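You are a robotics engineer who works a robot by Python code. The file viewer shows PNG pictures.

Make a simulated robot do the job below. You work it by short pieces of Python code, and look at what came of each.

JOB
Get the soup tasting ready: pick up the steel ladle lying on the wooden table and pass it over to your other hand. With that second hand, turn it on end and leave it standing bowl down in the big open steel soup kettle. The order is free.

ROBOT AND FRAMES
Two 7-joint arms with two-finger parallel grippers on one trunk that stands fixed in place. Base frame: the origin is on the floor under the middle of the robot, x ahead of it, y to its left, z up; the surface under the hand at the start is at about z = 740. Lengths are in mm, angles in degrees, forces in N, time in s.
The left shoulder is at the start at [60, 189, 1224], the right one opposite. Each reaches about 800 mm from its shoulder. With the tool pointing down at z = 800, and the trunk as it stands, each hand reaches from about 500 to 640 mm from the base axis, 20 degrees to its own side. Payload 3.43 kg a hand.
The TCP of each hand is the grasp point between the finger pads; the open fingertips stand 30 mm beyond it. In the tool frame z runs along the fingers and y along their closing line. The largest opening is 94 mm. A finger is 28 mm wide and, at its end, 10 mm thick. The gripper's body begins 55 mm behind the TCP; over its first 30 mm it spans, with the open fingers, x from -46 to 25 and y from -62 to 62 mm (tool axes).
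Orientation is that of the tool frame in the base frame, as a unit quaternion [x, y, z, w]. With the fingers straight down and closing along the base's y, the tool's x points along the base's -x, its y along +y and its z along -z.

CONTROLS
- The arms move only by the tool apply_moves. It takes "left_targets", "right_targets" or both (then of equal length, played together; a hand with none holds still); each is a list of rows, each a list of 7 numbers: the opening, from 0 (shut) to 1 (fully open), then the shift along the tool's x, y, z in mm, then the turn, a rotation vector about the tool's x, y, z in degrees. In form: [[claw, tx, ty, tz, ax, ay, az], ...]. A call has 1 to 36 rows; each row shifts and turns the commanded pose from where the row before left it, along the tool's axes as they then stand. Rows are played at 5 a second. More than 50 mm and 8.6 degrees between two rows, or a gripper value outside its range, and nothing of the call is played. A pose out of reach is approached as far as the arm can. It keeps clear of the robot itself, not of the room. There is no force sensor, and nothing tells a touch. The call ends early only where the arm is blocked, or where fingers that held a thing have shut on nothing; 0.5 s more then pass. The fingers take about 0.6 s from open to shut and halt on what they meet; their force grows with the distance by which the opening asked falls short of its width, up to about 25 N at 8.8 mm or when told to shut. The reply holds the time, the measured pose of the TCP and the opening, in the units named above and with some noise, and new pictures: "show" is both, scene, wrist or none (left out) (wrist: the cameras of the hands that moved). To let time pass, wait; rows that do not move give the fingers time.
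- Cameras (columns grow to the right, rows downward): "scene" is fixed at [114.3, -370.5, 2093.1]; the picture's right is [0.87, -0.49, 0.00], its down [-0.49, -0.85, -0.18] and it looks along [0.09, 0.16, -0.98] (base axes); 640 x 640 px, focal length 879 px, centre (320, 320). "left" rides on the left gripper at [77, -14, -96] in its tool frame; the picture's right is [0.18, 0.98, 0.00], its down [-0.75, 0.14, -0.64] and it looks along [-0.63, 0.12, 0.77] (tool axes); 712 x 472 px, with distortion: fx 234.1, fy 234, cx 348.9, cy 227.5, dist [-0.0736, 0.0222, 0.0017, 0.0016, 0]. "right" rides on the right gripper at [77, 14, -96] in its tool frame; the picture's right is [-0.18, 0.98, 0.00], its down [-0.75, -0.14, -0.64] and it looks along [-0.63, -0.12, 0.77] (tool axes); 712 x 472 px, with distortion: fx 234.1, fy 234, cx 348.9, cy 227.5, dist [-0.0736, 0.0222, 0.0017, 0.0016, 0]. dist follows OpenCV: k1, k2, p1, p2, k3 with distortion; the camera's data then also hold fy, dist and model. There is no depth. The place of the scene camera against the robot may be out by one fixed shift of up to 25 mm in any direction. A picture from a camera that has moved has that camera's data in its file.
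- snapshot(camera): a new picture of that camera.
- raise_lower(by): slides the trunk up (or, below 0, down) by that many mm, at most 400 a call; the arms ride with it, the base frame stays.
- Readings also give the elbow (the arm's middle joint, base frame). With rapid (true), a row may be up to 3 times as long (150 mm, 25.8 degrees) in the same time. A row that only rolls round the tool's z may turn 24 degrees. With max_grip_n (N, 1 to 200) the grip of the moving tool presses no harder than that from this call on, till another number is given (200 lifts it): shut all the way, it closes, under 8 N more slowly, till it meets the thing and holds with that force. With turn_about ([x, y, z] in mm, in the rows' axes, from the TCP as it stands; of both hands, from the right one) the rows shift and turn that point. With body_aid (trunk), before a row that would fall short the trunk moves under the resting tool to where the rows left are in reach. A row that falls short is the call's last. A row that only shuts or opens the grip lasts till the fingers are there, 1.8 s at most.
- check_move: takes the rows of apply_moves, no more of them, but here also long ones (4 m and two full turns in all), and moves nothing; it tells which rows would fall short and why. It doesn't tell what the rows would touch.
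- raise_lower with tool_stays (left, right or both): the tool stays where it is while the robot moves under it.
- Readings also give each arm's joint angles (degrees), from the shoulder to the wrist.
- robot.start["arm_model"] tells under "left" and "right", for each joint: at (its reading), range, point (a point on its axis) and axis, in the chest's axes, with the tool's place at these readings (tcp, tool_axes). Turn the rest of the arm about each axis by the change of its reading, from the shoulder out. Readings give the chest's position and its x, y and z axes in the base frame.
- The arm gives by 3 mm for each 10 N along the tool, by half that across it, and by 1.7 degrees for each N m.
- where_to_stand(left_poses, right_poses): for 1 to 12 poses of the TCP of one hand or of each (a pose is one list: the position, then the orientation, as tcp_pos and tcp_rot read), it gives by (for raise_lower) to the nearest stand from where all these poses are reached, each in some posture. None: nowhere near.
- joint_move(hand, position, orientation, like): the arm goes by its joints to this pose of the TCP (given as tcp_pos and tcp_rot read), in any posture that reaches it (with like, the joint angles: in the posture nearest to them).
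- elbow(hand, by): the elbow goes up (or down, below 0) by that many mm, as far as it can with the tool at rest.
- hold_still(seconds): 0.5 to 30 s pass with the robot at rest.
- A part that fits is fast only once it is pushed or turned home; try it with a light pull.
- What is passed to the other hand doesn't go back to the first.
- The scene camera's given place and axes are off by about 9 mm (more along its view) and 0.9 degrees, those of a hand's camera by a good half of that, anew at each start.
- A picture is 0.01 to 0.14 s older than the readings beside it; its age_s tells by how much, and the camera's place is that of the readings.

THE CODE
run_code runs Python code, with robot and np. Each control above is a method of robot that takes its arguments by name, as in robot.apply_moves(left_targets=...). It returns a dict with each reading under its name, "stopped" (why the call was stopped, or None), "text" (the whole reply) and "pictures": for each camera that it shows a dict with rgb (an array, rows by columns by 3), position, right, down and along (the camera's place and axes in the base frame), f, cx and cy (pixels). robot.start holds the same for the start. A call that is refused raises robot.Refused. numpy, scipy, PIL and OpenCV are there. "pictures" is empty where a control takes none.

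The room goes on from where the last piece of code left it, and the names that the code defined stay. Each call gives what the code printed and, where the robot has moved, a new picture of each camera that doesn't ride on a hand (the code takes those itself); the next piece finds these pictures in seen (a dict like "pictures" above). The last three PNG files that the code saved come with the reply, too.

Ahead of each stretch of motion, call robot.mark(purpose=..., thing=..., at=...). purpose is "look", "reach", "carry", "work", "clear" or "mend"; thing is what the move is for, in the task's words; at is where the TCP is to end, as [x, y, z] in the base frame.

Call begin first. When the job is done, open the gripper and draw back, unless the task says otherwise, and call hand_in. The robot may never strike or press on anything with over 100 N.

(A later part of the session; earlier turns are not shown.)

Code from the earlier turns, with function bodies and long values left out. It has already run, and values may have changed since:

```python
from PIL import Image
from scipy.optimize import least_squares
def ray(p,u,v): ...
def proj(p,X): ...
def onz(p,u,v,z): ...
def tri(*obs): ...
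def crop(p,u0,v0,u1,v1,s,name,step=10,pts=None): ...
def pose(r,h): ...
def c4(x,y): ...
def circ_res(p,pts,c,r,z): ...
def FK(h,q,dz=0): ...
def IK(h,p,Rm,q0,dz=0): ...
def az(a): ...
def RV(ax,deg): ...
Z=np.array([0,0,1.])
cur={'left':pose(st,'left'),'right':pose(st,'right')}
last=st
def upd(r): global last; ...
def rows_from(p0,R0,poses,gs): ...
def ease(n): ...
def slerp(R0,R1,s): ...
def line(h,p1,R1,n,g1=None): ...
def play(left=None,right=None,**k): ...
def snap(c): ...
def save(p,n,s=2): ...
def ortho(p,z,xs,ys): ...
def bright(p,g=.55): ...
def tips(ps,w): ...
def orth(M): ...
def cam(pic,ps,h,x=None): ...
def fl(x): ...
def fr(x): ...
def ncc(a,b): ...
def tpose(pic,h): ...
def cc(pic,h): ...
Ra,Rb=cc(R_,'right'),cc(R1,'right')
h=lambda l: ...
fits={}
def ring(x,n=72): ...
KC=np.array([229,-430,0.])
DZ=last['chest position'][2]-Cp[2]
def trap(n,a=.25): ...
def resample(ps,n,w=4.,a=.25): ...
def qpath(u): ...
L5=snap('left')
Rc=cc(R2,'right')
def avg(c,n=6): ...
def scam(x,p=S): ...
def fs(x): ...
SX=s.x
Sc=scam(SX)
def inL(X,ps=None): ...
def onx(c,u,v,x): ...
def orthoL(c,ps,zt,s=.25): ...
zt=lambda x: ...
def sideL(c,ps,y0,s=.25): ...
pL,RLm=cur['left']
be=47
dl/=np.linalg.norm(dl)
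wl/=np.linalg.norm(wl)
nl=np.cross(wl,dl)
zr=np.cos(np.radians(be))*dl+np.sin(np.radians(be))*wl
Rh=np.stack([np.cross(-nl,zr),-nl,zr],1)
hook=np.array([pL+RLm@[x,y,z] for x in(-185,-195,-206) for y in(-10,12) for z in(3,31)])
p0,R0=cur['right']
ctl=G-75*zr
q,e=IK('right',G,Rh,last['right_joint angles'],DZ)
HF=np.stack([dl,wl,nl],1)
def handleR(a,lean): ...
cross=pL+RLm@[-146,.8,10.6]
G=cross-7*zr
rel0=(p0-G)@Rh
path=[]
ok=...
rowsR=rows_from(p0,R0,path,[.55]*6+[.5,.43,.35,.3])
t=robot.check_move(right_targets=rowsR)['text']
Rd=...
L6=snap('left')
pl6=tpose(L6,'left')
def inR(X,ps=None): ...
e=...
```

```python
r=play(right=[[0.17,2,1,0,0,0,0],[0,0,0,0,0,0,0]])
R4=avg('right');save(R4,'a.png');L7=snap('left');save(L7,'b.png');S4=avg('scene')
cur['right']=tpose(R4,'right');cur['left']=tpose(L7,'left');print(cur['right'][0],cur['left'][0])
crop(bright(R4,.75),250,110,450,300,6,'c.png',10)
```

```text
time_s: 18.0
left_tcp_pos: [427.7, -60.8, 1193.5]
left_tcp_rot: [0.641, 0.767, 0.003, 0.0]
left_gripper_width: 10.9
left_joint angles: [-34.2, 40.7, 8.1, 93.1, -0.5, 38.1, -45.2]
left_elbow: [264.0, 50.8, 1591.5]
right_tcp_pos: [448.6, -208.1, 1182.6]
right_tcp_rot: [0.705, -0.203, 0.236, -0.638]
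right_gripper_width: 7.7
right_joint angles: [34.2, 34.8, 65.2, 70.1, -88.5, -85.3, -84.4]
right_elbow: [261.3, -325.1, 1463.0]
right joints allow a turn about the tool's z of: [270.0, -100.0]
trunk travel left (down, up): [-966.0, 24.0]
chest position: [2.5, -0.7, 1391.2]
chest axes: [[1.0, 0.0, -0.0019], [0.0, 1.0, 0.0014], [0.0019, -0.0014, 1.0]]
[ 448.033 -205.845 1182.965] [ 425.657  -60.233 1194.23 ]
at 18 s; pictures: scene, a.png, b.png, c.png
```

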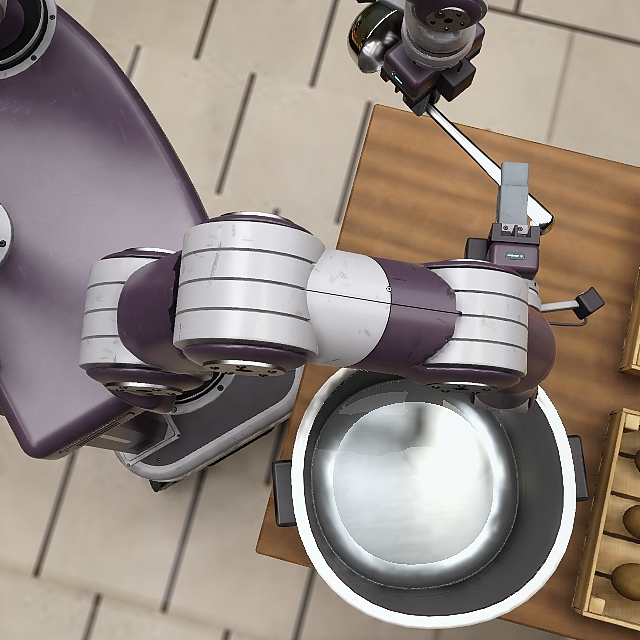

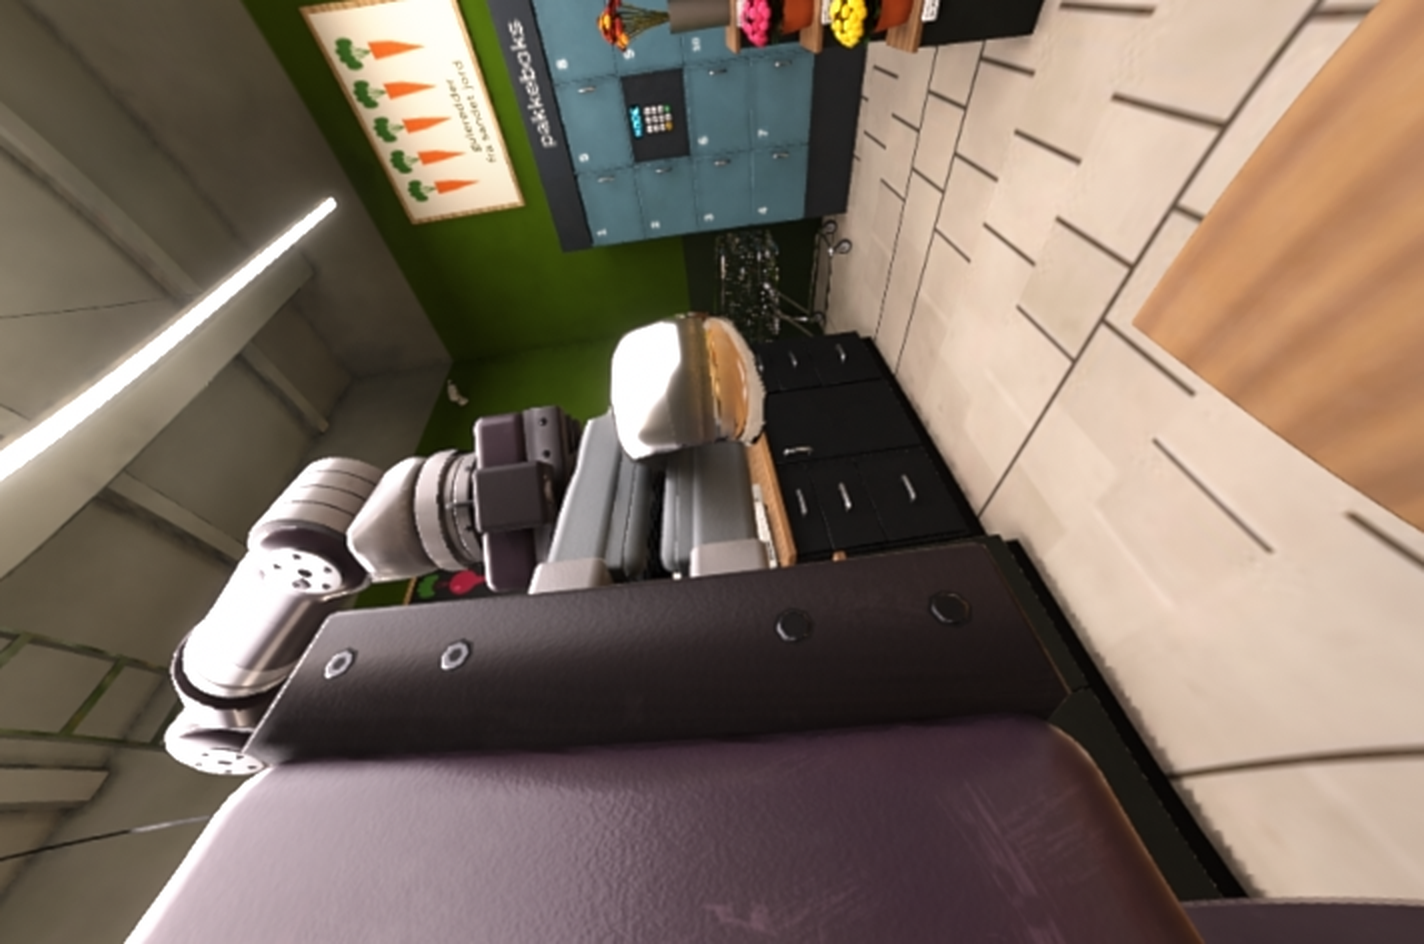

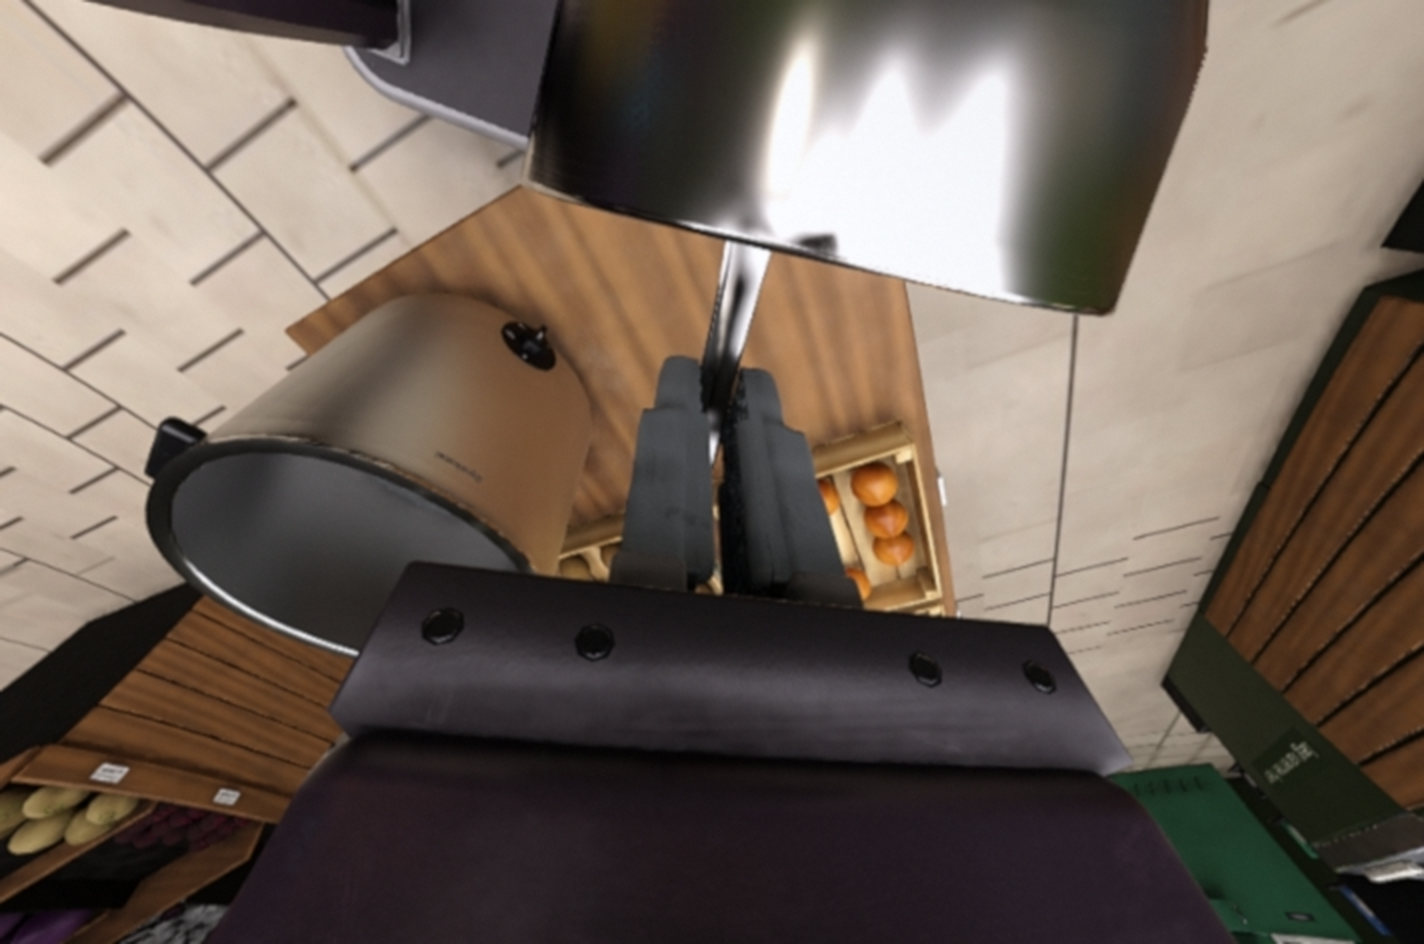

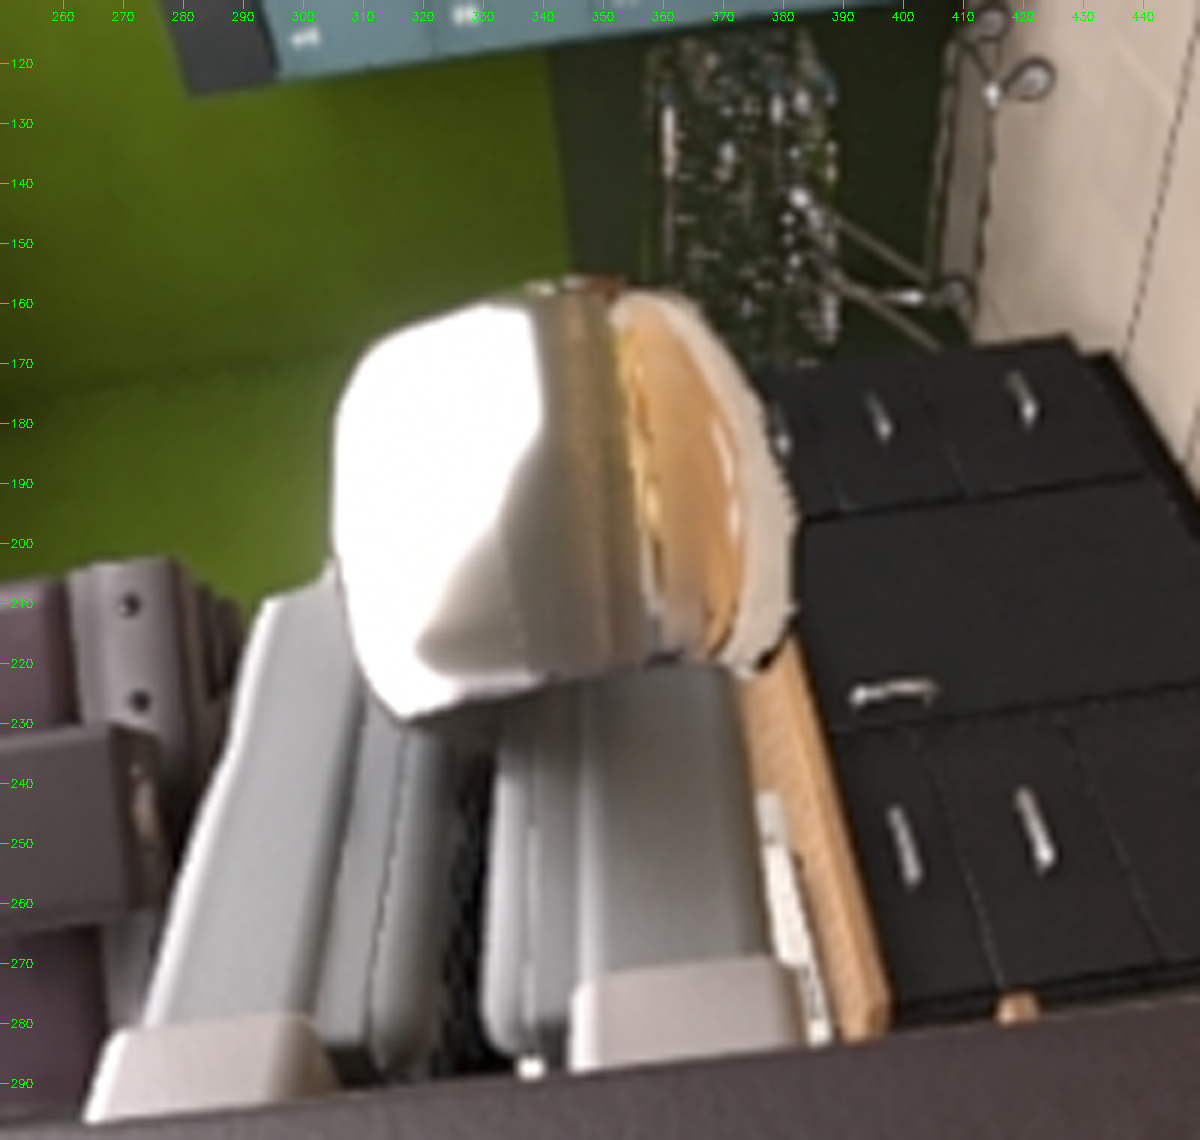

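```python
HAND_L=cur['left'];HAND_R=cur['right']
p0,R0=cur['left'];p1=np.array([388,-32,1298.]);c=p0+[0,0,55]
path=[((1-s)**2*p0+2*s*(1-s)*c+s*s*p1,R0) for s in trap(6,.4)]
rowsL=[[0.6,0,0,0,0,0,0]]+rows_from(p0,R0,path,[.6,.7,.8,.9,1,1])
t=robot.check_move(left_targets=rowsL)['text'];print(t);assert 'every row' in t
robot.mark(purpose='clear',thing='steel ladle',at=[388,-32,1298])
r=play(left=rowsL)
R5=avg('right');save(R5,'a.png');L8=avg('left');save(L8,'b.png');S5=avg('scene')
cur['right']=tpose(R5,'right');cur['left']=tpose(L8,'left');print(cur['right'][0],cur['left'][0])
```

```text
every row is in reach
time_s: 20.3
left_tcp_pos: [389.3, -30.1, 1297.2]
left_tcp_rot: [0.645, 0.764, 0.0, 0.0]
left_gripper_width: 93.8
left_joint angles: [-33.6, 23.3, 5.7, 103.5, 0.1, 47.4, -46.7]
left_elbow: [206.2, 94.1, 1657.3]
right_tcp_pos: [448.9, -208.6, 1182.4]
right_tcp_rot: [0.705, -0.204, 0.237, -0.636]
right_gripper_width: 7.5
right_joint angles: [34.3, 34.9, 65.1, 70.0, -88.5, -85.2, -84.4]
right_elbow: [257.2, -327.7, 1459.5]
left joints allow a turn about the tool's z of: [120.0, -220.0]
trunk travel left (down, up): [-966.0, 24.0]
chest position: [2.0, -0.4, 1391.2]
chest axes: [[1.0, 0.0, -0.0015], [0.0, 1.0, 0.0012], [0.0015, -0.0012, 1.0]]
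[ 447.669 -207.236 1183.301] [ 388.     -31.216 1298.505]
at 20 s; pictures: scene, a.png, b.png
```

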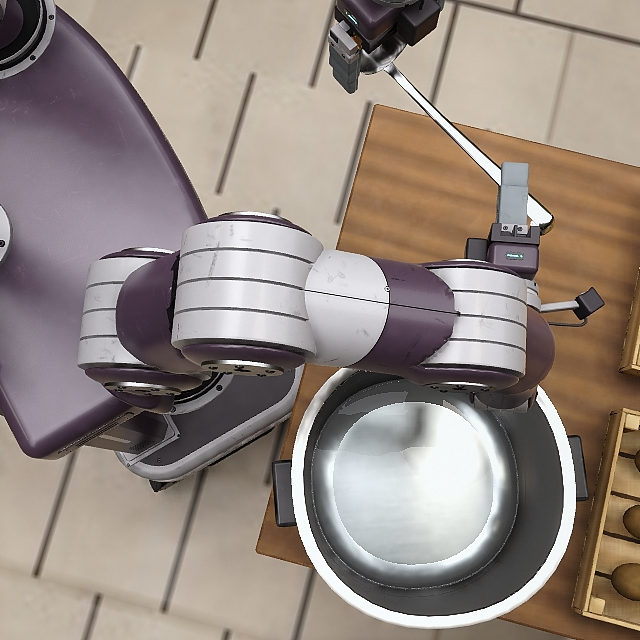

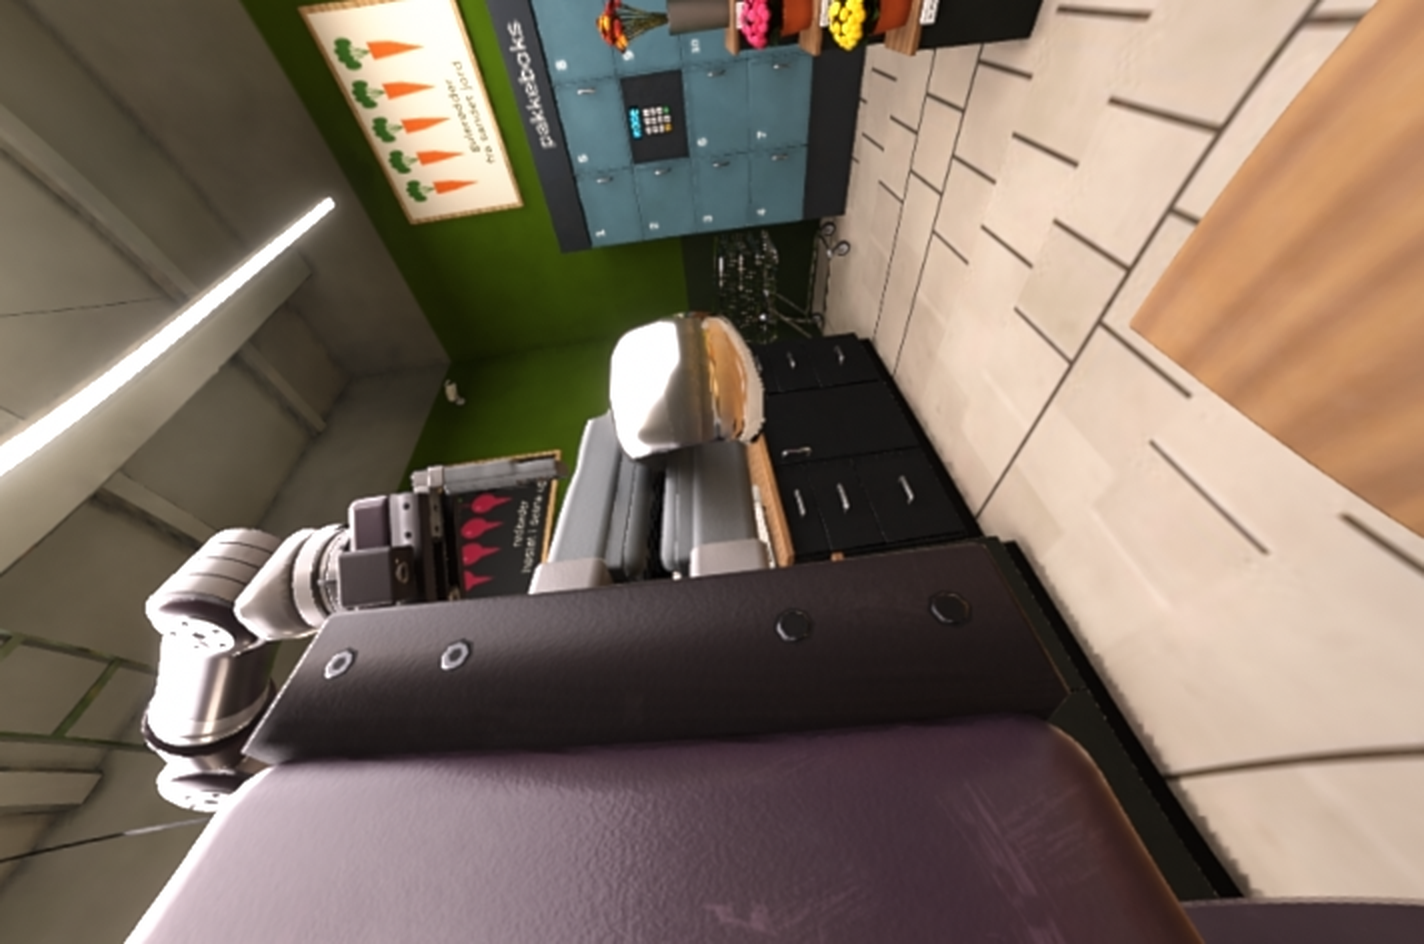

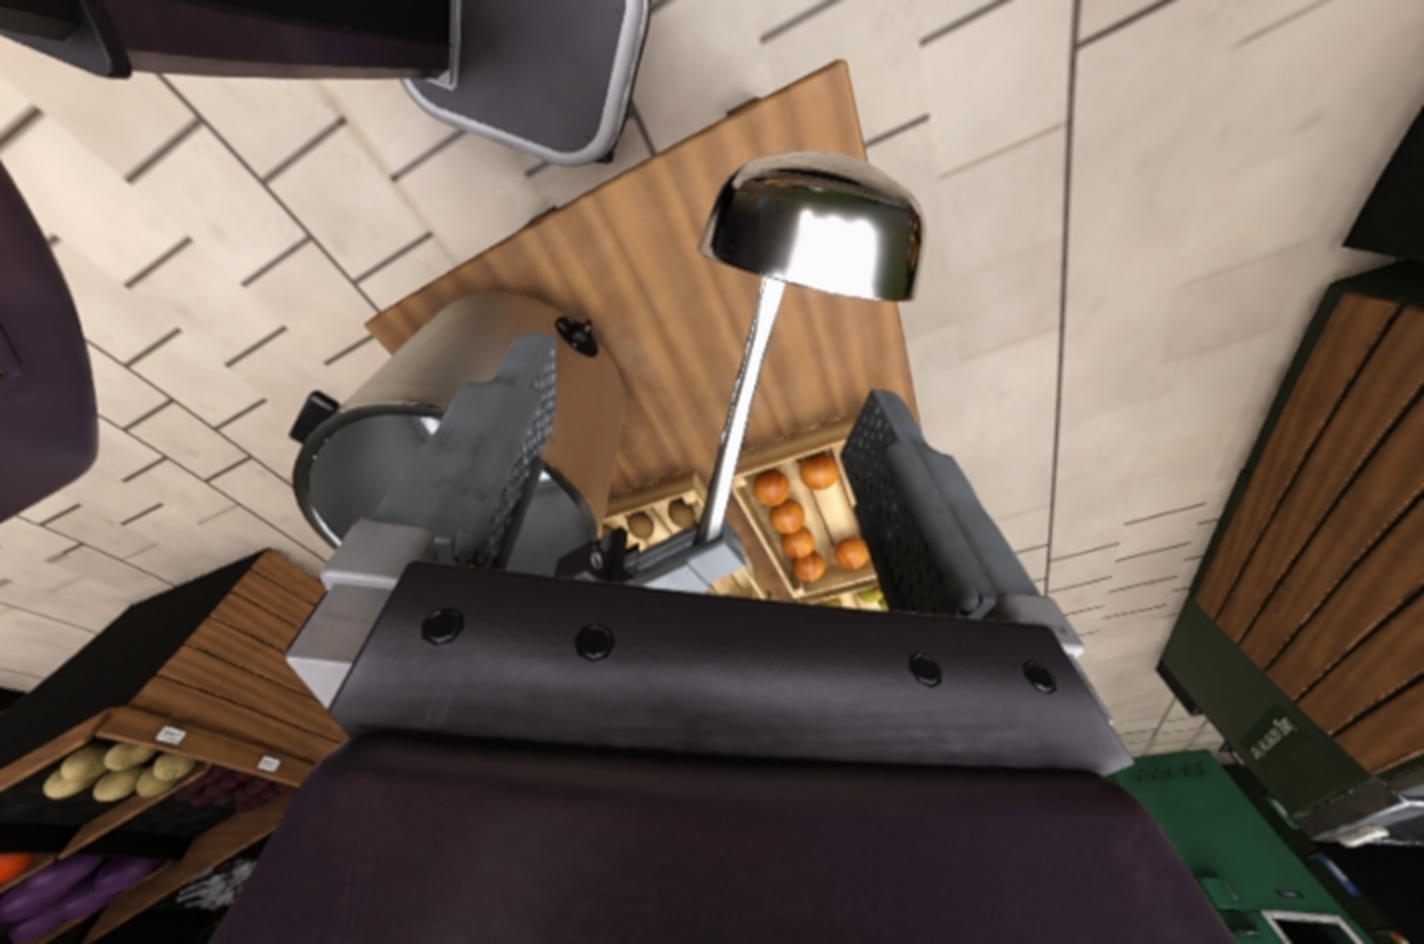

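```python
Lf=cc(L8,'left')
def ony(c,u,v,y):
    o,dd=ray(c,u,v);o2=inR(o);d2=dd@cur['right'][1];return o2+d2*(y-o2[1])/d2[1]
dt=np.array([-np.sin(np.radians(be)),0,np.cos(np.radians(be))]);wt=np.array([dt[2],0,-dt[0]])
def hc(X): X=X-[0,0,7];return np.array([X@dt,X@wt,-X[1]])
for nm,uv,y in[('bottom',(413,76.5),-34),('bottom',(413,76.5),-40),('rimL',(350,125),-48),('rimR',(456,149.5),-48),('handle',(386.5,140),0),('handle2',(356,262),0),('fingertip corner',(368.5,268),-4)]:
    X=ony(Lf,*uv,y);print(nm,X,hc(X))
for nm,Xl in[('bottom',[103,0,-5]),('root',[56,0,28]),('rimtop',[68,0,-52]),('tip',[-205,0,18])]:
    X=inR(HAND_L[0]+HAND_L[1]@Xl,HAND_R);print('from left frame',nm,X,hc(X))
crop(bright(L8,.75),290,60,480,305,5,'a.png',10,proj(Lf,tips(cur['right'],8)))
# subpixel floor edge
from scipy.ndimage import map_coordinates,gaussian_filter1d
def edgepts(c,f,ths,sign):
    g=c['rgb'].astype(float).mean(2);out=[]
    for th in ths:
        rr=np.arange(f[2]-7,f[2]+7,.1);X=np.stack([f[0]+rr*np.cos(th),f[1]+rr*np.sin(th),f[3]+0*rr],1);uv=proj(c,X)
        if uv[:,1].min()<2: continue
        v=map_coordinates(g,[uv[:,1],uv[:,0]],order=1)
        dv=gaussian_filter1d(v,8,order=1)*10 if sign==1 else -gaussian_filter1d(v,12,order=2)*400
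        i=np.argmax(dv)
        if dv[i]>5 and 10<i<len(rr)-10: out.append(uv[i])
    return out
def ell(c,pts,x):
    out=[]
    for u,v in pts:
        q=onz(c,u,v,x[3])[:2]-x[:2];th=np.arctan2(q[1],q[0]);out.append(np.linalg.norm(q)-x[2]-x[4]*np.cos(2*th)-x[5]*np.sin(2*th)-x[6]*np.cos(4*th)-x[7]*np.sin(4*th))
    return out
ths=np.radians(np.arange(0,360,3));Ss=scam(SX,S5)
for nm,sg in(('bot_in',1),('bot_out',0),('rim_in',1)):
    E=[(c,edgepts(c,fits[nm],ths,sg)) for c in(Ra,Rb,Ss)]
    for sel in([0,1],[0,2],[0,1,2]):
        s=least_squares(lambda x:sum((ell(*E[i],np.r_[x[:2]+(x[8:10] if i==0 else 0),x[2:8]]) for i in sel),[])+list(x[8:]*.7),np.r_[fits[nm],np.zeros(6)],loss='soft_l1',f_scale=.5)
        print(nm,sel,[len(E[i][1]) for i in sel],s.x.round(1),np.median(np.abs(s.fun)).round(2))
```

```text
bottom [-176.4    -34.     173.379] [242.481   1.378  34.   ]
bottom [-177.264  -40.     172.089] [242.233  -0.155  40.   ]
rimL [-175.462  -48.     116.225] [202.816 -39.783  48.   ]
rimR [-112.82   -48.     177.873] [199.046  48.026  48.   ]
handle [-136.258    0.     134.85 ] [186.846   0.576  -0.   ]
handle2 [-18.602  -0.     24.221] [25.349 -0.092  0.   ]
fingertip corner [-2.939 -4.    34.091] [20.625 17.809  4.   ]
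from left frame bottom [-177.12   -42.829  172.379] [242.326   0.155  42.829]
from left frame root [-145.628   -4.911  142.909] [199.195   0.079   4.911]
from left frame rimtop [-148.41   -85.74   144.659] [202.424  -0.538  85.74 ]
from left frame tip [ 43.451  13.55  -36.337] [-61.334  -2.061 -13.55 ]
bot_in [0, 1] [73, 67] [ 228.3 -433.8  114.   805.5   -0.2   -0.3    0.1    1.7   -0.6    3.5] 0.39
bot_in [0, 2] [73, 78] [ 229.5 -433.4  116.8  798.1    0.1   -0.5    0.3    1.7   -1.1    1.9] 0.41
bot_in [0, 1, 2] [73, 67, 78] [ 229.2 -433.5  116.5  798.5    0.1   -0.2    0.3    1.6   -0.7    2.1] 0.51
bot_out [0, 1] [73, 82] [ 228.6 -432.4  147.7  823.3   -0.2   -0.1    0.4    2.     0.     2.9] 0.19
bot_out [0, 2] [73, 113] [ 229.7 -432.4  148.4  822.3    0.    -0.1    0.5    2.2   -1.2    2.7] 0.28
bot_out [0, 1, 2] [73, 82, 113] [ 229.2 -432.5  148.2  822.    -0.3   -0.1    0.5    2.1   -0.2    2.8] 0.3
rim_in [0, 1] [27, 71] [ 230.4 -430.7  155.8 1036.5   -0.6    0.2    0.3    2.3   -0.3    3.1] 0.22
rim_in [0, 2] [27, 102] [ 229.9 -431.3  156.  1036.6   -0.2    0.2    0.5    2.2    0.     3.7] 0.24
rim_in [0, 1, 2] [27, 71, 102] [ 230.  -430.9  156.1 1036.4   -0.3    0.3    0.5    2.3    0.2    3.2] 0.25
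at 20 s; pictures: a.png
```

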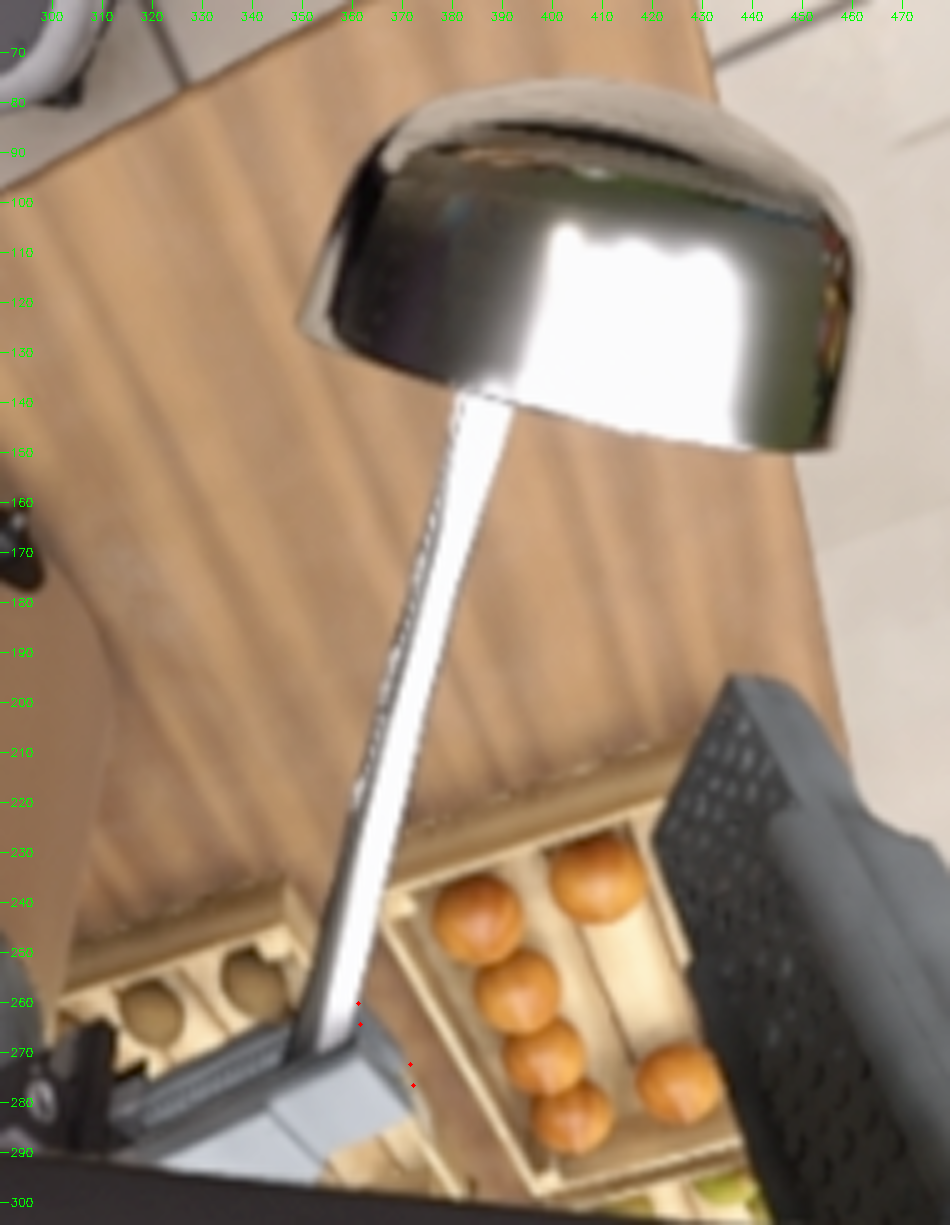

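```python
KC=np.array([229.7,-431.3,0.]);ZR=1036.5;ZF=801.5
nt=np.array([0,-1.,0]);HT=np.stack([dt,wt,nt],1);C0=np.array([0,0,7.])
def T(a,w,n): return C0+HT@np.array([a,w,n],float)
th=np.linspace(0,2*np.pi,16,endpoint=False)
LAD=np.array([T(a,r_*np.cos(t),42+r_*np.sin(t)) for a,r_ in[(200,43),(218,41),(231,35),(239,20)] for t in th]+[T(242.3,0,40)]+[T(a,w,n) for a in range(-60,200,10) for w in(-10,10) for n in(-4,4)]+[T(a,w,-25) for a in(-61,-41) for w in(-11,11)])
def handpts(op):
    f=[[x,s*(op/2+t),z] for s in(-1,1) for x in(-14.5,0,14.5) for z in np.arange(-55,31,2.5) for t in(0,11 if z>9 else 18)]
    b=[[x,y,z] for x in(-46,-25,25) for y in np.linspace(-62,62,13) for z in(-55,-70,-85,-110)]
    c=[[77+x,18+y,-105+z] for x in(-15,25) for y in(-15,15) for z in(-20,20)]
    w=[[50*np.cos(t),50*np.sin(t),z] for t in th for z in(-140,-205,-250)]
    return np.array(f+b+c+w)
def kclear(W):
    q=W-KC;r_=np.hypot(q[:,0],q[:,1]);t=np.arctan2(q[:,1],q[:,0]);r_=r_-2.3*np.sin(4*t)-.5*np.cos(4*t)
    dr=np.maximum(np.maximum(156-(ZR-np.minimum(W[:,2],ZR))*.035-r_,r_-171),0);dz=np.maximum(W[:,2]-ZR,0);return np.hypot(dr,dz).min()
AZ=-78
Rf=handleR(AZ,-1.3)@HT.T;print(np.linalg.det(Rf))
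Bt=T(242.3,0,42)
cf=KC+az(AZ)*124;pf=cf-Rf@C0;pf[2]=ZF-(Rf@Bt)[2];print('final TCP',pf,'bowl',pf+Rf@Bt,'clear',kclear(pf+handpts(13)@Rf.T))
p0,R0=cur['right'];B0=p0+R0@Bt;B3=pf+Rf@Bt+35*Z
B1=np.array([335,-270,1120.]);B2=np.array([B3[0],B3[1]+10,1170.])
ps=[]
for u in np.linspace(0,1,201):
    B=(1-u)**3*B0+3*u*(1-u)**2*B1+3*u*u*(1-u)*B2+u**3*B3
    s=np.sin(min(1,u/.9)*np.pi/2);Rm=slerp(R0,Rf,s);ps.append((B-Rm@Bt,Rm))
n=30;path,us=resample(ps,n,5,.22)
rowsR=rows_from(p0,R0,path,[0]*n)
LH=cur['left'][0]+handpts(94)@cur['left'][1].T;q=np.array(last['right_joint angles'])
from scipy.spatial.distance import cdist
for (p,Rm),row in zip(path,rowsR):
    W=p+LAD@Rm.T;q,e=IK('right',p,Rm,q,DZ)
    print(p.round(),(p+Rm@Bt).round(),'tilt',np.degrees(np.arccos(-(Rm@dt)[2])).round(),'k',kclear(W).round(),kclear(p+handpts(8)@Rm.T).round(),'L',cdist(W,LH).min().round(),q.round(),round(e,1),np.linalg.norm(row[1:4]).round(),np.linalg.norm(row[4:]).round(1))
print(robot.check_move(right_targets=rowsR)['text'])
```

```text
1.0
final TCP [ 250.451 -553.549 1049.463] bowl [ 247.894 -516.896  801.5  ] clear 8.353640078372777
[ 447. -210. 1185.] [ 407.   37. 1197.] tilt 83.0 k 166.0 95.0 L 30.0 [ 35.  35.  65.  70. -89. -85. -84.] 0.0 3.0 0.4
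[ 445. -218. 1188.] [ 405.   29. 1195.] tilt 82.0 k 166.0 98.0 L 29.0 [ 36.  34.  65.  70. -91. -84. -84.] 0.0 9.0 1.3
[ 443. -231. 1194.] [ 402.   16. 1192.] tilt 80.0 k 167.0 104.0 L 31.0 [ 38.  32.  64.  71. -93. -83. -84.] 0.0 14.0 2.1
[ 439. -248. 1202.] [ 398.   -1. 1188.] tilt 77.0 k 170.0 111.0 L 35.0 [ 41.  30.  64.  72. -96. -82. -84.] 0.0 19.0 2.8
[ 434. -267. 1212.] [ 393.  -21. 1184.] tilt 74.0 k 175.0 119.0 L 42.0 [ 44.  27.  63.  73. -99. -81. -84.] 0.0 22.0 3.3
[ 428. -287. 1224.] [ 387.  -44. 1179.] tilt 70.0 k 183.0 130.0 L 53.0 [  46.   24.   62.   73. -102.  -80.  -84.] 0.0 24.0 3.7
[ 421. -307. 1236.] [ 381.  -67. 1175.] tilt 66.0 k 186.0 145.0 L 59.0 [  49.   22.   61.   74. -106.  -79.  -84.] 0.0 25.0 4.0
[ 414. -327. 1249.] [ 375.  -92. 1170.] tilt 62.0 k 177.0 161.0 L 72.0 [  51.   19.   60.   74. -109.  -79.  -84.] 0.0 24.0 4.1
[ 407. -345. 1261.] [ 368. -117. 1166.] tilt 58.0 k 164.0 179.0 L 86.0 [  54.   16.   59.   75. -112.  -78.  -84.] 0.0 24.0 4.2
[ 399. -363. 1274.] [ 361. -142. 1161.] tilt 54.0 k 148.0 196.0 L 104.0 [  56.   14.   58.   75. -114.  -78.  -85.] 0.0 23.0 4.3
[ 390. -380. 1286.] [ 354. -168. 1157.] tilt 49.0 k 134.0 213.0 L 124.0 [  58.   12.   57.   75. -117.  -77.  -86.] 0.0 23.0 4.4
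[ 381. -395. 1298.] [ 347. -195. 1152.] tilt 45.0 k 118.0 229.0 L 146.0 [  60.    9.   56.   75. -119.  -77.  -87.] 0.0 22.0 4.5
[ 371. -411. 1309.] [ 339. -222. 1147.] tilt 40.0 k 104.0 239.0 L 170.0 [  62.    7.   55.   75. -121.  -76.  -89.] 0.0 21.0 4.7
[ 360. -425. 1319.] [ 331. -250. 1142.] tilt 35.0 k 95.0 249.0 L 195.0 [  64.    5.   55.   75. -123.  -75.  -91.] 0.0 20.0 4.8
[ 348. -439. 1327.] [ 322. -280. 1135.] tilt 30.0 k 91.0 258.0 L 222.0 [  66.    3.   55.   75. -125.  -74.  -94.] 0.0 20.0 4.9
[ 336. -452. 1332.] [ 313. -310. 1127.] tilt 25.0 k 87.0 264.0 L 250.0 [  68.    1.   55.   76. -126.  -73.  -97.] 0.0 19.0 5.1
[ 323. -465. 1334.] [ 303. -342. 1117.] tilt 20.0 k 86.0 267.0 L 279.0 [  71.   -1.   56.   76. -127.  -72. -101.] 0.0 18.0 5.1
[ 309. -477. 1331.] [ 293. -373. 1103.] tilt 15.0 k 88.0 265.0 L 311.0 [  73.   -2.   57.   76. -127.  -70. -106.] 0.0 19.0 5.1
[ 296. -489. 1322.] [ 284. -405. 1086.] tilt 10.0 k 88.0 257.0 L 345.0 [  75.   -3.   59.   76. -127.  -68. -112.] 0.0 21.0 4.8
[ 283. -501. 1305.] [ 274. -433. 1064.] tilt 6.0 k 84.0 242.0 L 379.0 [  78.   -3.   61.   75. -126.  -65. -119.] 0.0 24.0 4.1
[ 272. -512. 1283.] [ 266. -458. 1038.] tilt 3.0 k 71.0 220.0 L 412.0 [  80.   -1.   63.   73. -125.  -63. -125.] 0.0 27.0 3.2
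[ 264. -522. 1256.] [ 260. -477. 1010.] tilt 1.0 k 61.0 194.0 L 435.0 [  81.    3.   65.   71. -124.  -61. -131.] 0.0 30.0 2.2
[ 259. -531. 1227.] [ 255. -491.  980.] tilt 1.0 k 46.0 164.0 L 447.0 [  82.    7.   67.   68. -122.  -59. -135.] 0.0 31.0 1.3
[ 255. -539. 1197.] [ 252. -502.  949.] tilt 1.0 k 38.0 134.0 L 460.0 [  83.   13.   68.   64. -121.  -58. -139.] 0.0 31.0 0.6
[ 253. -545. 1167.] [ 250. -508.  920.] tilt 1.0 k 31.0 104.0 L 473.0 [  83.   19.   68.   60. -120.  -57. -142.] 0.0 30.0 0.1
[ 251. -549. 1140.] [ 249. -513.  892.] tilt 1.0 k 26.0 76.0 L 486.0 [  84.   24.   68.   56. -119.  -56. -144.] 0.0 28.0 0.0
[ 251. -552. 1117.] [ 248. -515.  869.] tilt 1.0 k 23.0 54.0 L 496.0 [  84.   29.   68.   53. -118.  -56. -145.] 0.0 23.0 0.0
[ 251. -553. 1099.] [ 248. -516.  851.] tilt 1.0 k 21.0 37.0 L 504.0 [  84.   33.   68.   51. -117.  -55. -147.] 0.0 18.0 0.0
[ 250. -553. 1088.] [ 248. -517.  840.] tilt 1.0 k 20.0 28.0 L 509.0 [  84.   36.   68.   49. -117.  -55. -147.] 0.0 11.0 0.0
[ 250. -554. 1084.] [ 248. -517.  836.] tilt 1.0 k 20.0 25.0 L 511.0 [  84.   36.   67.   49. -117.  -55. -147.] 0.0 4.0 0.0
every row is in reach
at 20 s; pictures: scene
```

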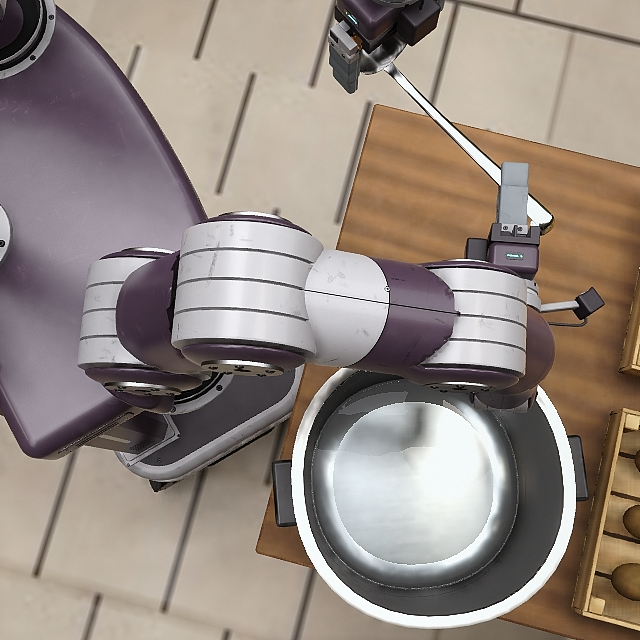

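```python
B1=np.array([335,-270,1105.]);B2=np.array([B3[0],B3[1]+10,1135.])
ps=[]
for u in np.linspace(0,1,201):
    B=(1-u)**3*B0+3*u*(1-u)**2*B1+3*u*u*(1-u)*B2+u**3*B3
    s=np.sin(min(1,u/.9)*np.pi/2);Rm=slerp(R0,Rf,s);ps.append((B-Rm@Bt,Rm))
n=28;path,us=resample(ps,n,5,.22)
print([round(kclear(p+LAD@Rm.T)) for p,Rm in path])
assert min(kclear(p+LAD@Rm.T) for p,Rm in path)>18
rowsR=rows_from(p0,R0,path,[0]*n)
t=robot.check_move(right_targets=rowsR)['text'];assert 'every row' in t,t
robot.mark(purpose='carry',thing='steel ladle, bowl down into the soup kettle',at=[float(x) for x in pf.round()])
r=play(right=rowsR)
R6=avg('right');save(R6,'a.png');S6=avg('scene');cur['right']=tpose(R6,'right');print(cur['right'][0],path[-1][0])
p,Rm=cur['right']
crop(S6,380,440,600,640,5,'b.png',20,proj(Sc,p+LAD[list(range(16))+[64,-1,-2,-3,-4]]@Rm.T))
Re=cc(R6,'right');tt=np.radians(np.arange(0,360,4));rr=156.1+2.3*np.sin(4*tt)+.5*np.cos(4*tt)
RIM=np.stack([KC[0]+rr*np.cos(tt),KC[1]+rr*np.sin(tt),ZR+0*tt],1)
m=(RIM-Re['position'])@Re['along']>30
crop(R6,0,0,712,472,2,'c.png',50,proj(Re,RIM[m]))
```

```text
[166, 165, 166, 169, 174, 183, 178, 166, 149, 132, 113, 96, 83, 75, 70, 69, 71, 76, 76, 67, 54, 43, 34, 28, 23, 21, 20, 20]
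time_s: 26.2
left_tcp_pos: [388.9, -30.0, 1297.7]
left_tcp_rot: [0.645, 0.765, 0.0, 0.0]
left_gripper_width: 93.8
left_joint angles: [-33.4, 23.3, 5.7, 103.5, 0.2, 47.5, -47.0]
left_elbow: [206.2, 94.1, 1657.3]
right_tcp_pos: [253.5, -554.3, 1082.5]
right_tcp_rot: [0.911, 0.099, 0.398, -0.033]
right_gripper_width: 7.5
right_joint angles: [83.5, 36.4, 66.7, 50.3, -115.9, -54.3, -148.4]
right_elbow: [88.7, -427.0, 1449.0]
right joints allow a turn about the tool's z of: [330.0, -30.0]
trunk travel left (down, up): [-966.0, 24.0]
chest position: [0.6, -3.3, 1391.3]
chest axes: [[1.0, 0.0, -0.0007], [0.0, 1.0, 0.0021], [0.0007, -0.0021, 1.0]]
[ 250.843 -554.23  1082.835] [ 250.451 -553.549 1084.463]
at 26 s; pictures: scene, a.png, b.png, c.png
```

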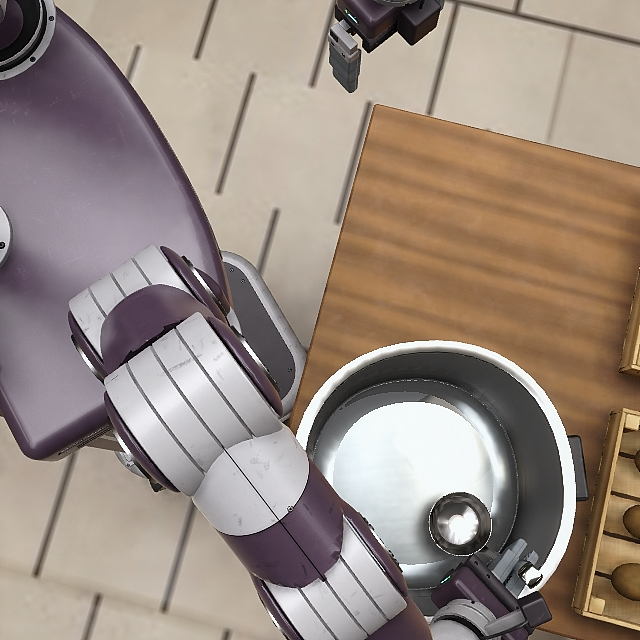

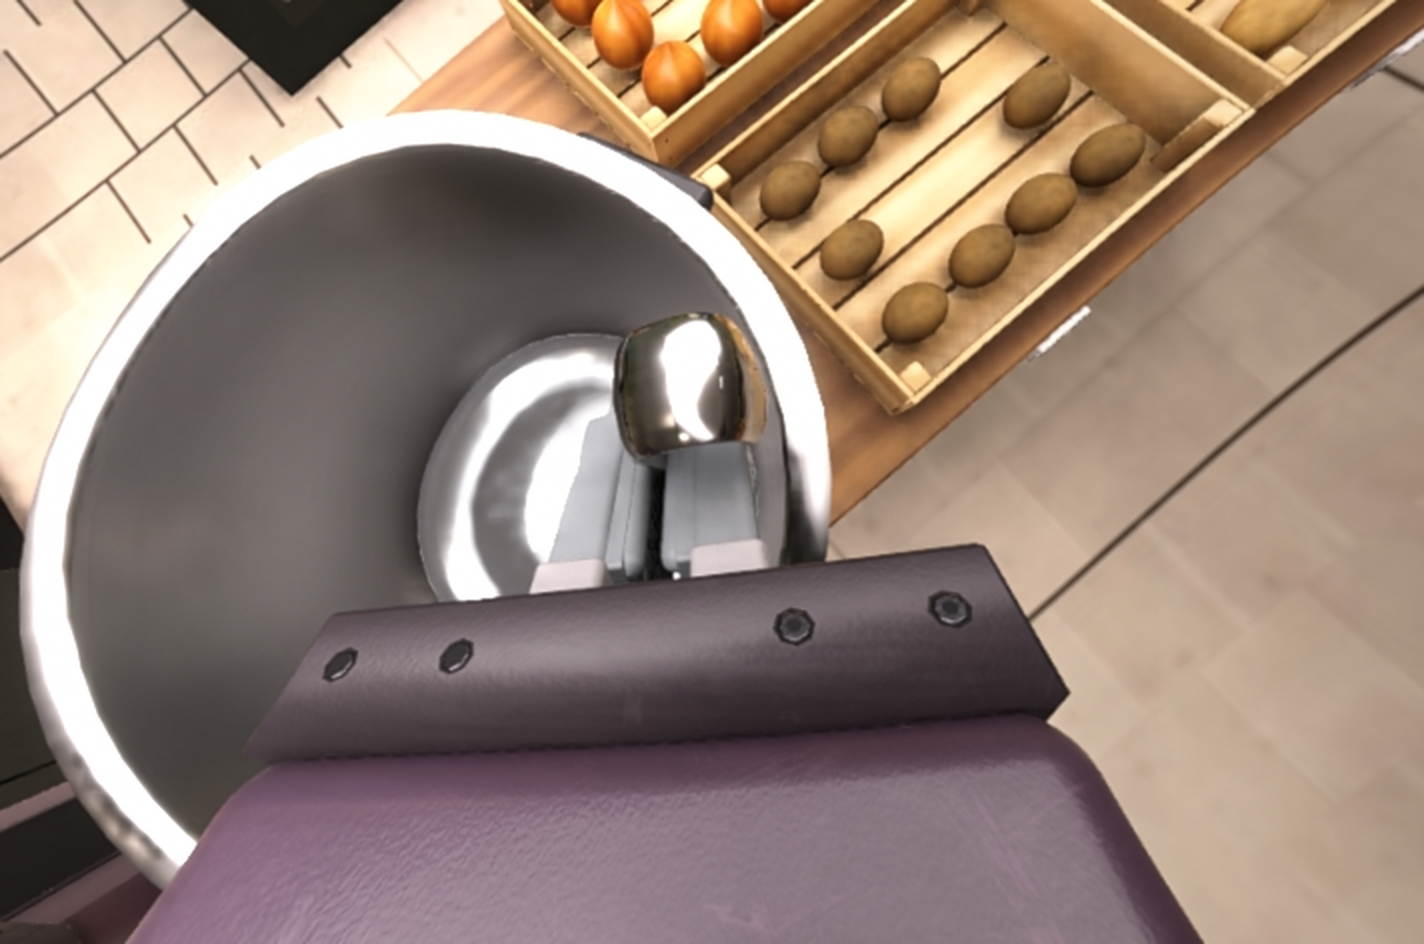

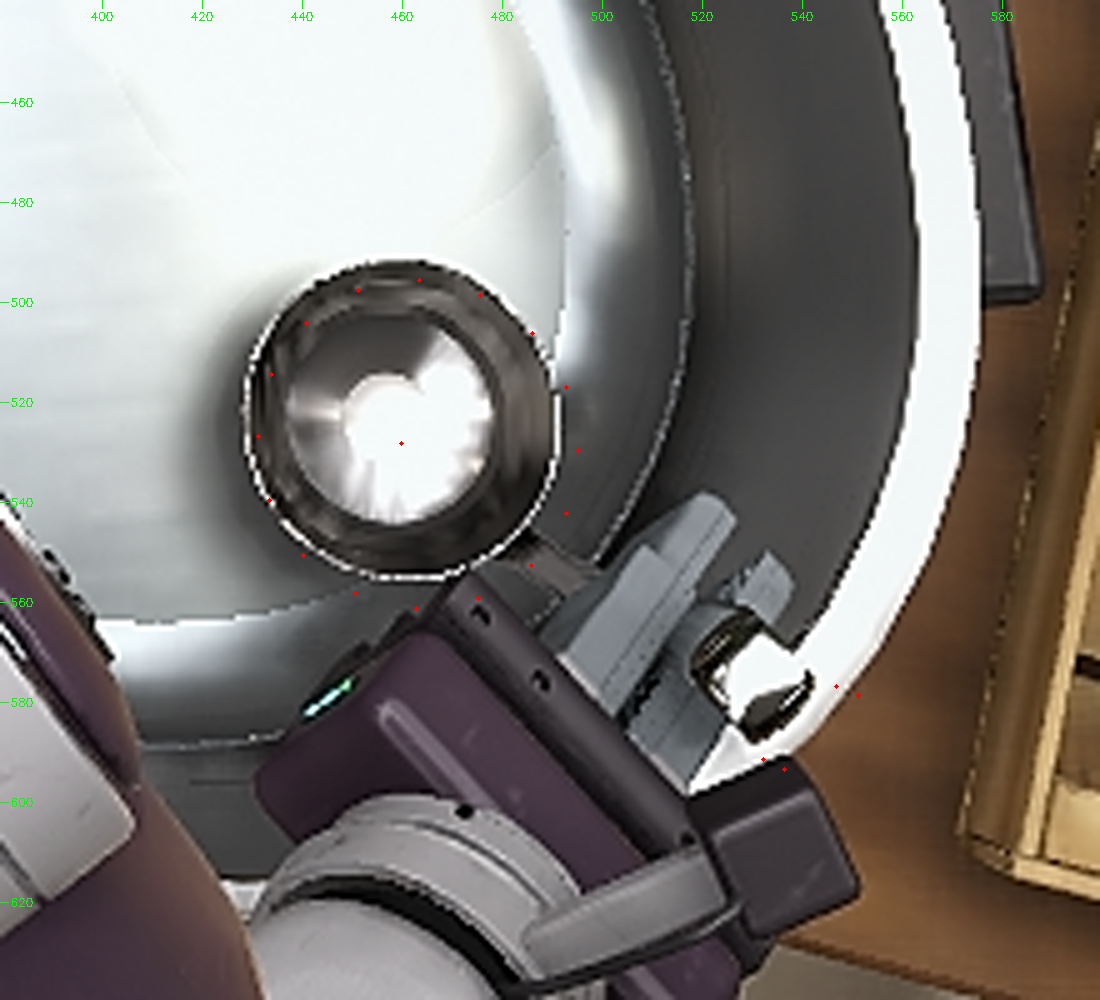

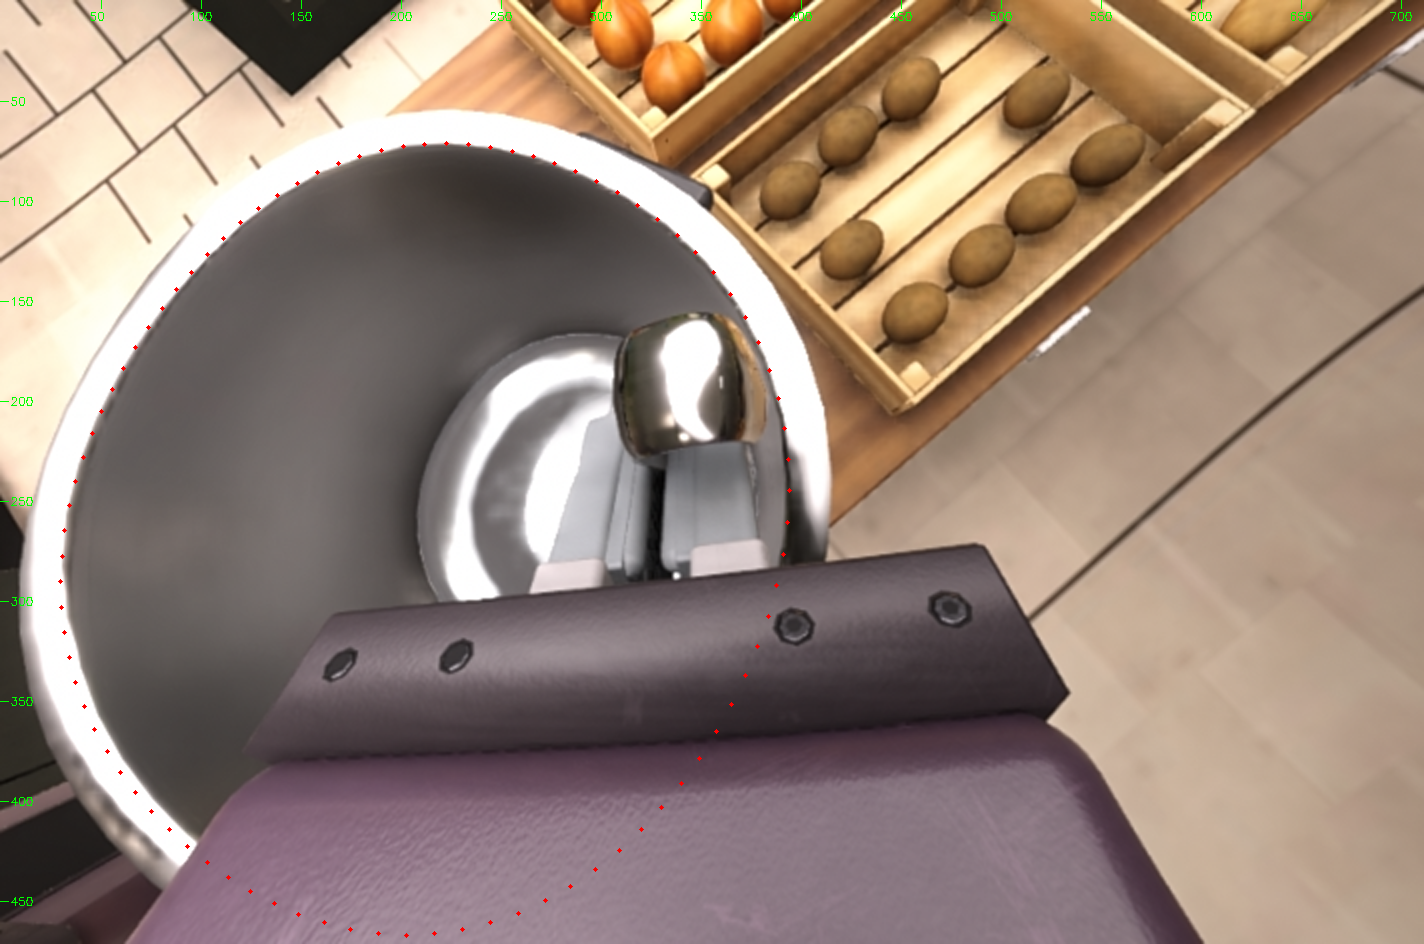

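```python
p,Rm=cur['right'];tgt=pf.copy();tgt[2]=800.3-(Rf@Bt)[2]
r=play(right=line('right',tgt,Rf,5))
R7=avg('right');S7=avg('scene');cur['right']=tpose(R7,'right');print(cur['right'][0],tgt)
def pair(a,b,box,s,name):
    crop(a,*box,s,'t1.png');crop(b,*box,s,'t2.png')
    im=np.hstack([np.array(Image.open('t1.png')),np.array(Image.open('t2.png'))])
    import os;os.remove('t1.png');os.remove('t2.png');Image.fromarray(im).save(name)
pair(R6,R7,(260,130,460,310),4,'a.png');pair(S6,S7,(410,470,580,640),5,'b.png')
```

```text
time_s: 27.8
left_tcp_pos: [388.9, -29.9, 1297.7]
left_tcp_rot: [0.645, 0.765, 0.0, 0.0]
left_gripper_width: 93.8
left_joint angles: [-33.4, 23.3, 5.7, 103.5, 0.2, 47.5, -47.0]
left_elbow: [206.2, 94.1, 1657.3]
right_tcp_pos: [251.9, -553.2, 1048.8]
right_tcp_rot: [0.911, 0.099, 0.398, -0.033]
right_gripper_width: 7.5
right_joint angles: [83.6, 44.0, 65.5, 45.7, -114.8, -53.6, -150.4]
right_elbow: [86.7, -436.7, 1418.9]
right joints allow a turn about the tool's z of: [340.0, -30.0]
trunk travel left (down, up): [-966.0, 24.0]
chest position: [0.6, -3.2, 1391.3]
chest axes: [[1.0, 0.0, -0.0007], [0.0, 1.0, 0.002], [0.0007, -0.002, 1.0]]
[ 250.195 -552.769 1048.599] [ 250.451 -553.549 1048.263]
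at 28 s; pictures: scene, a.png, b.png
```

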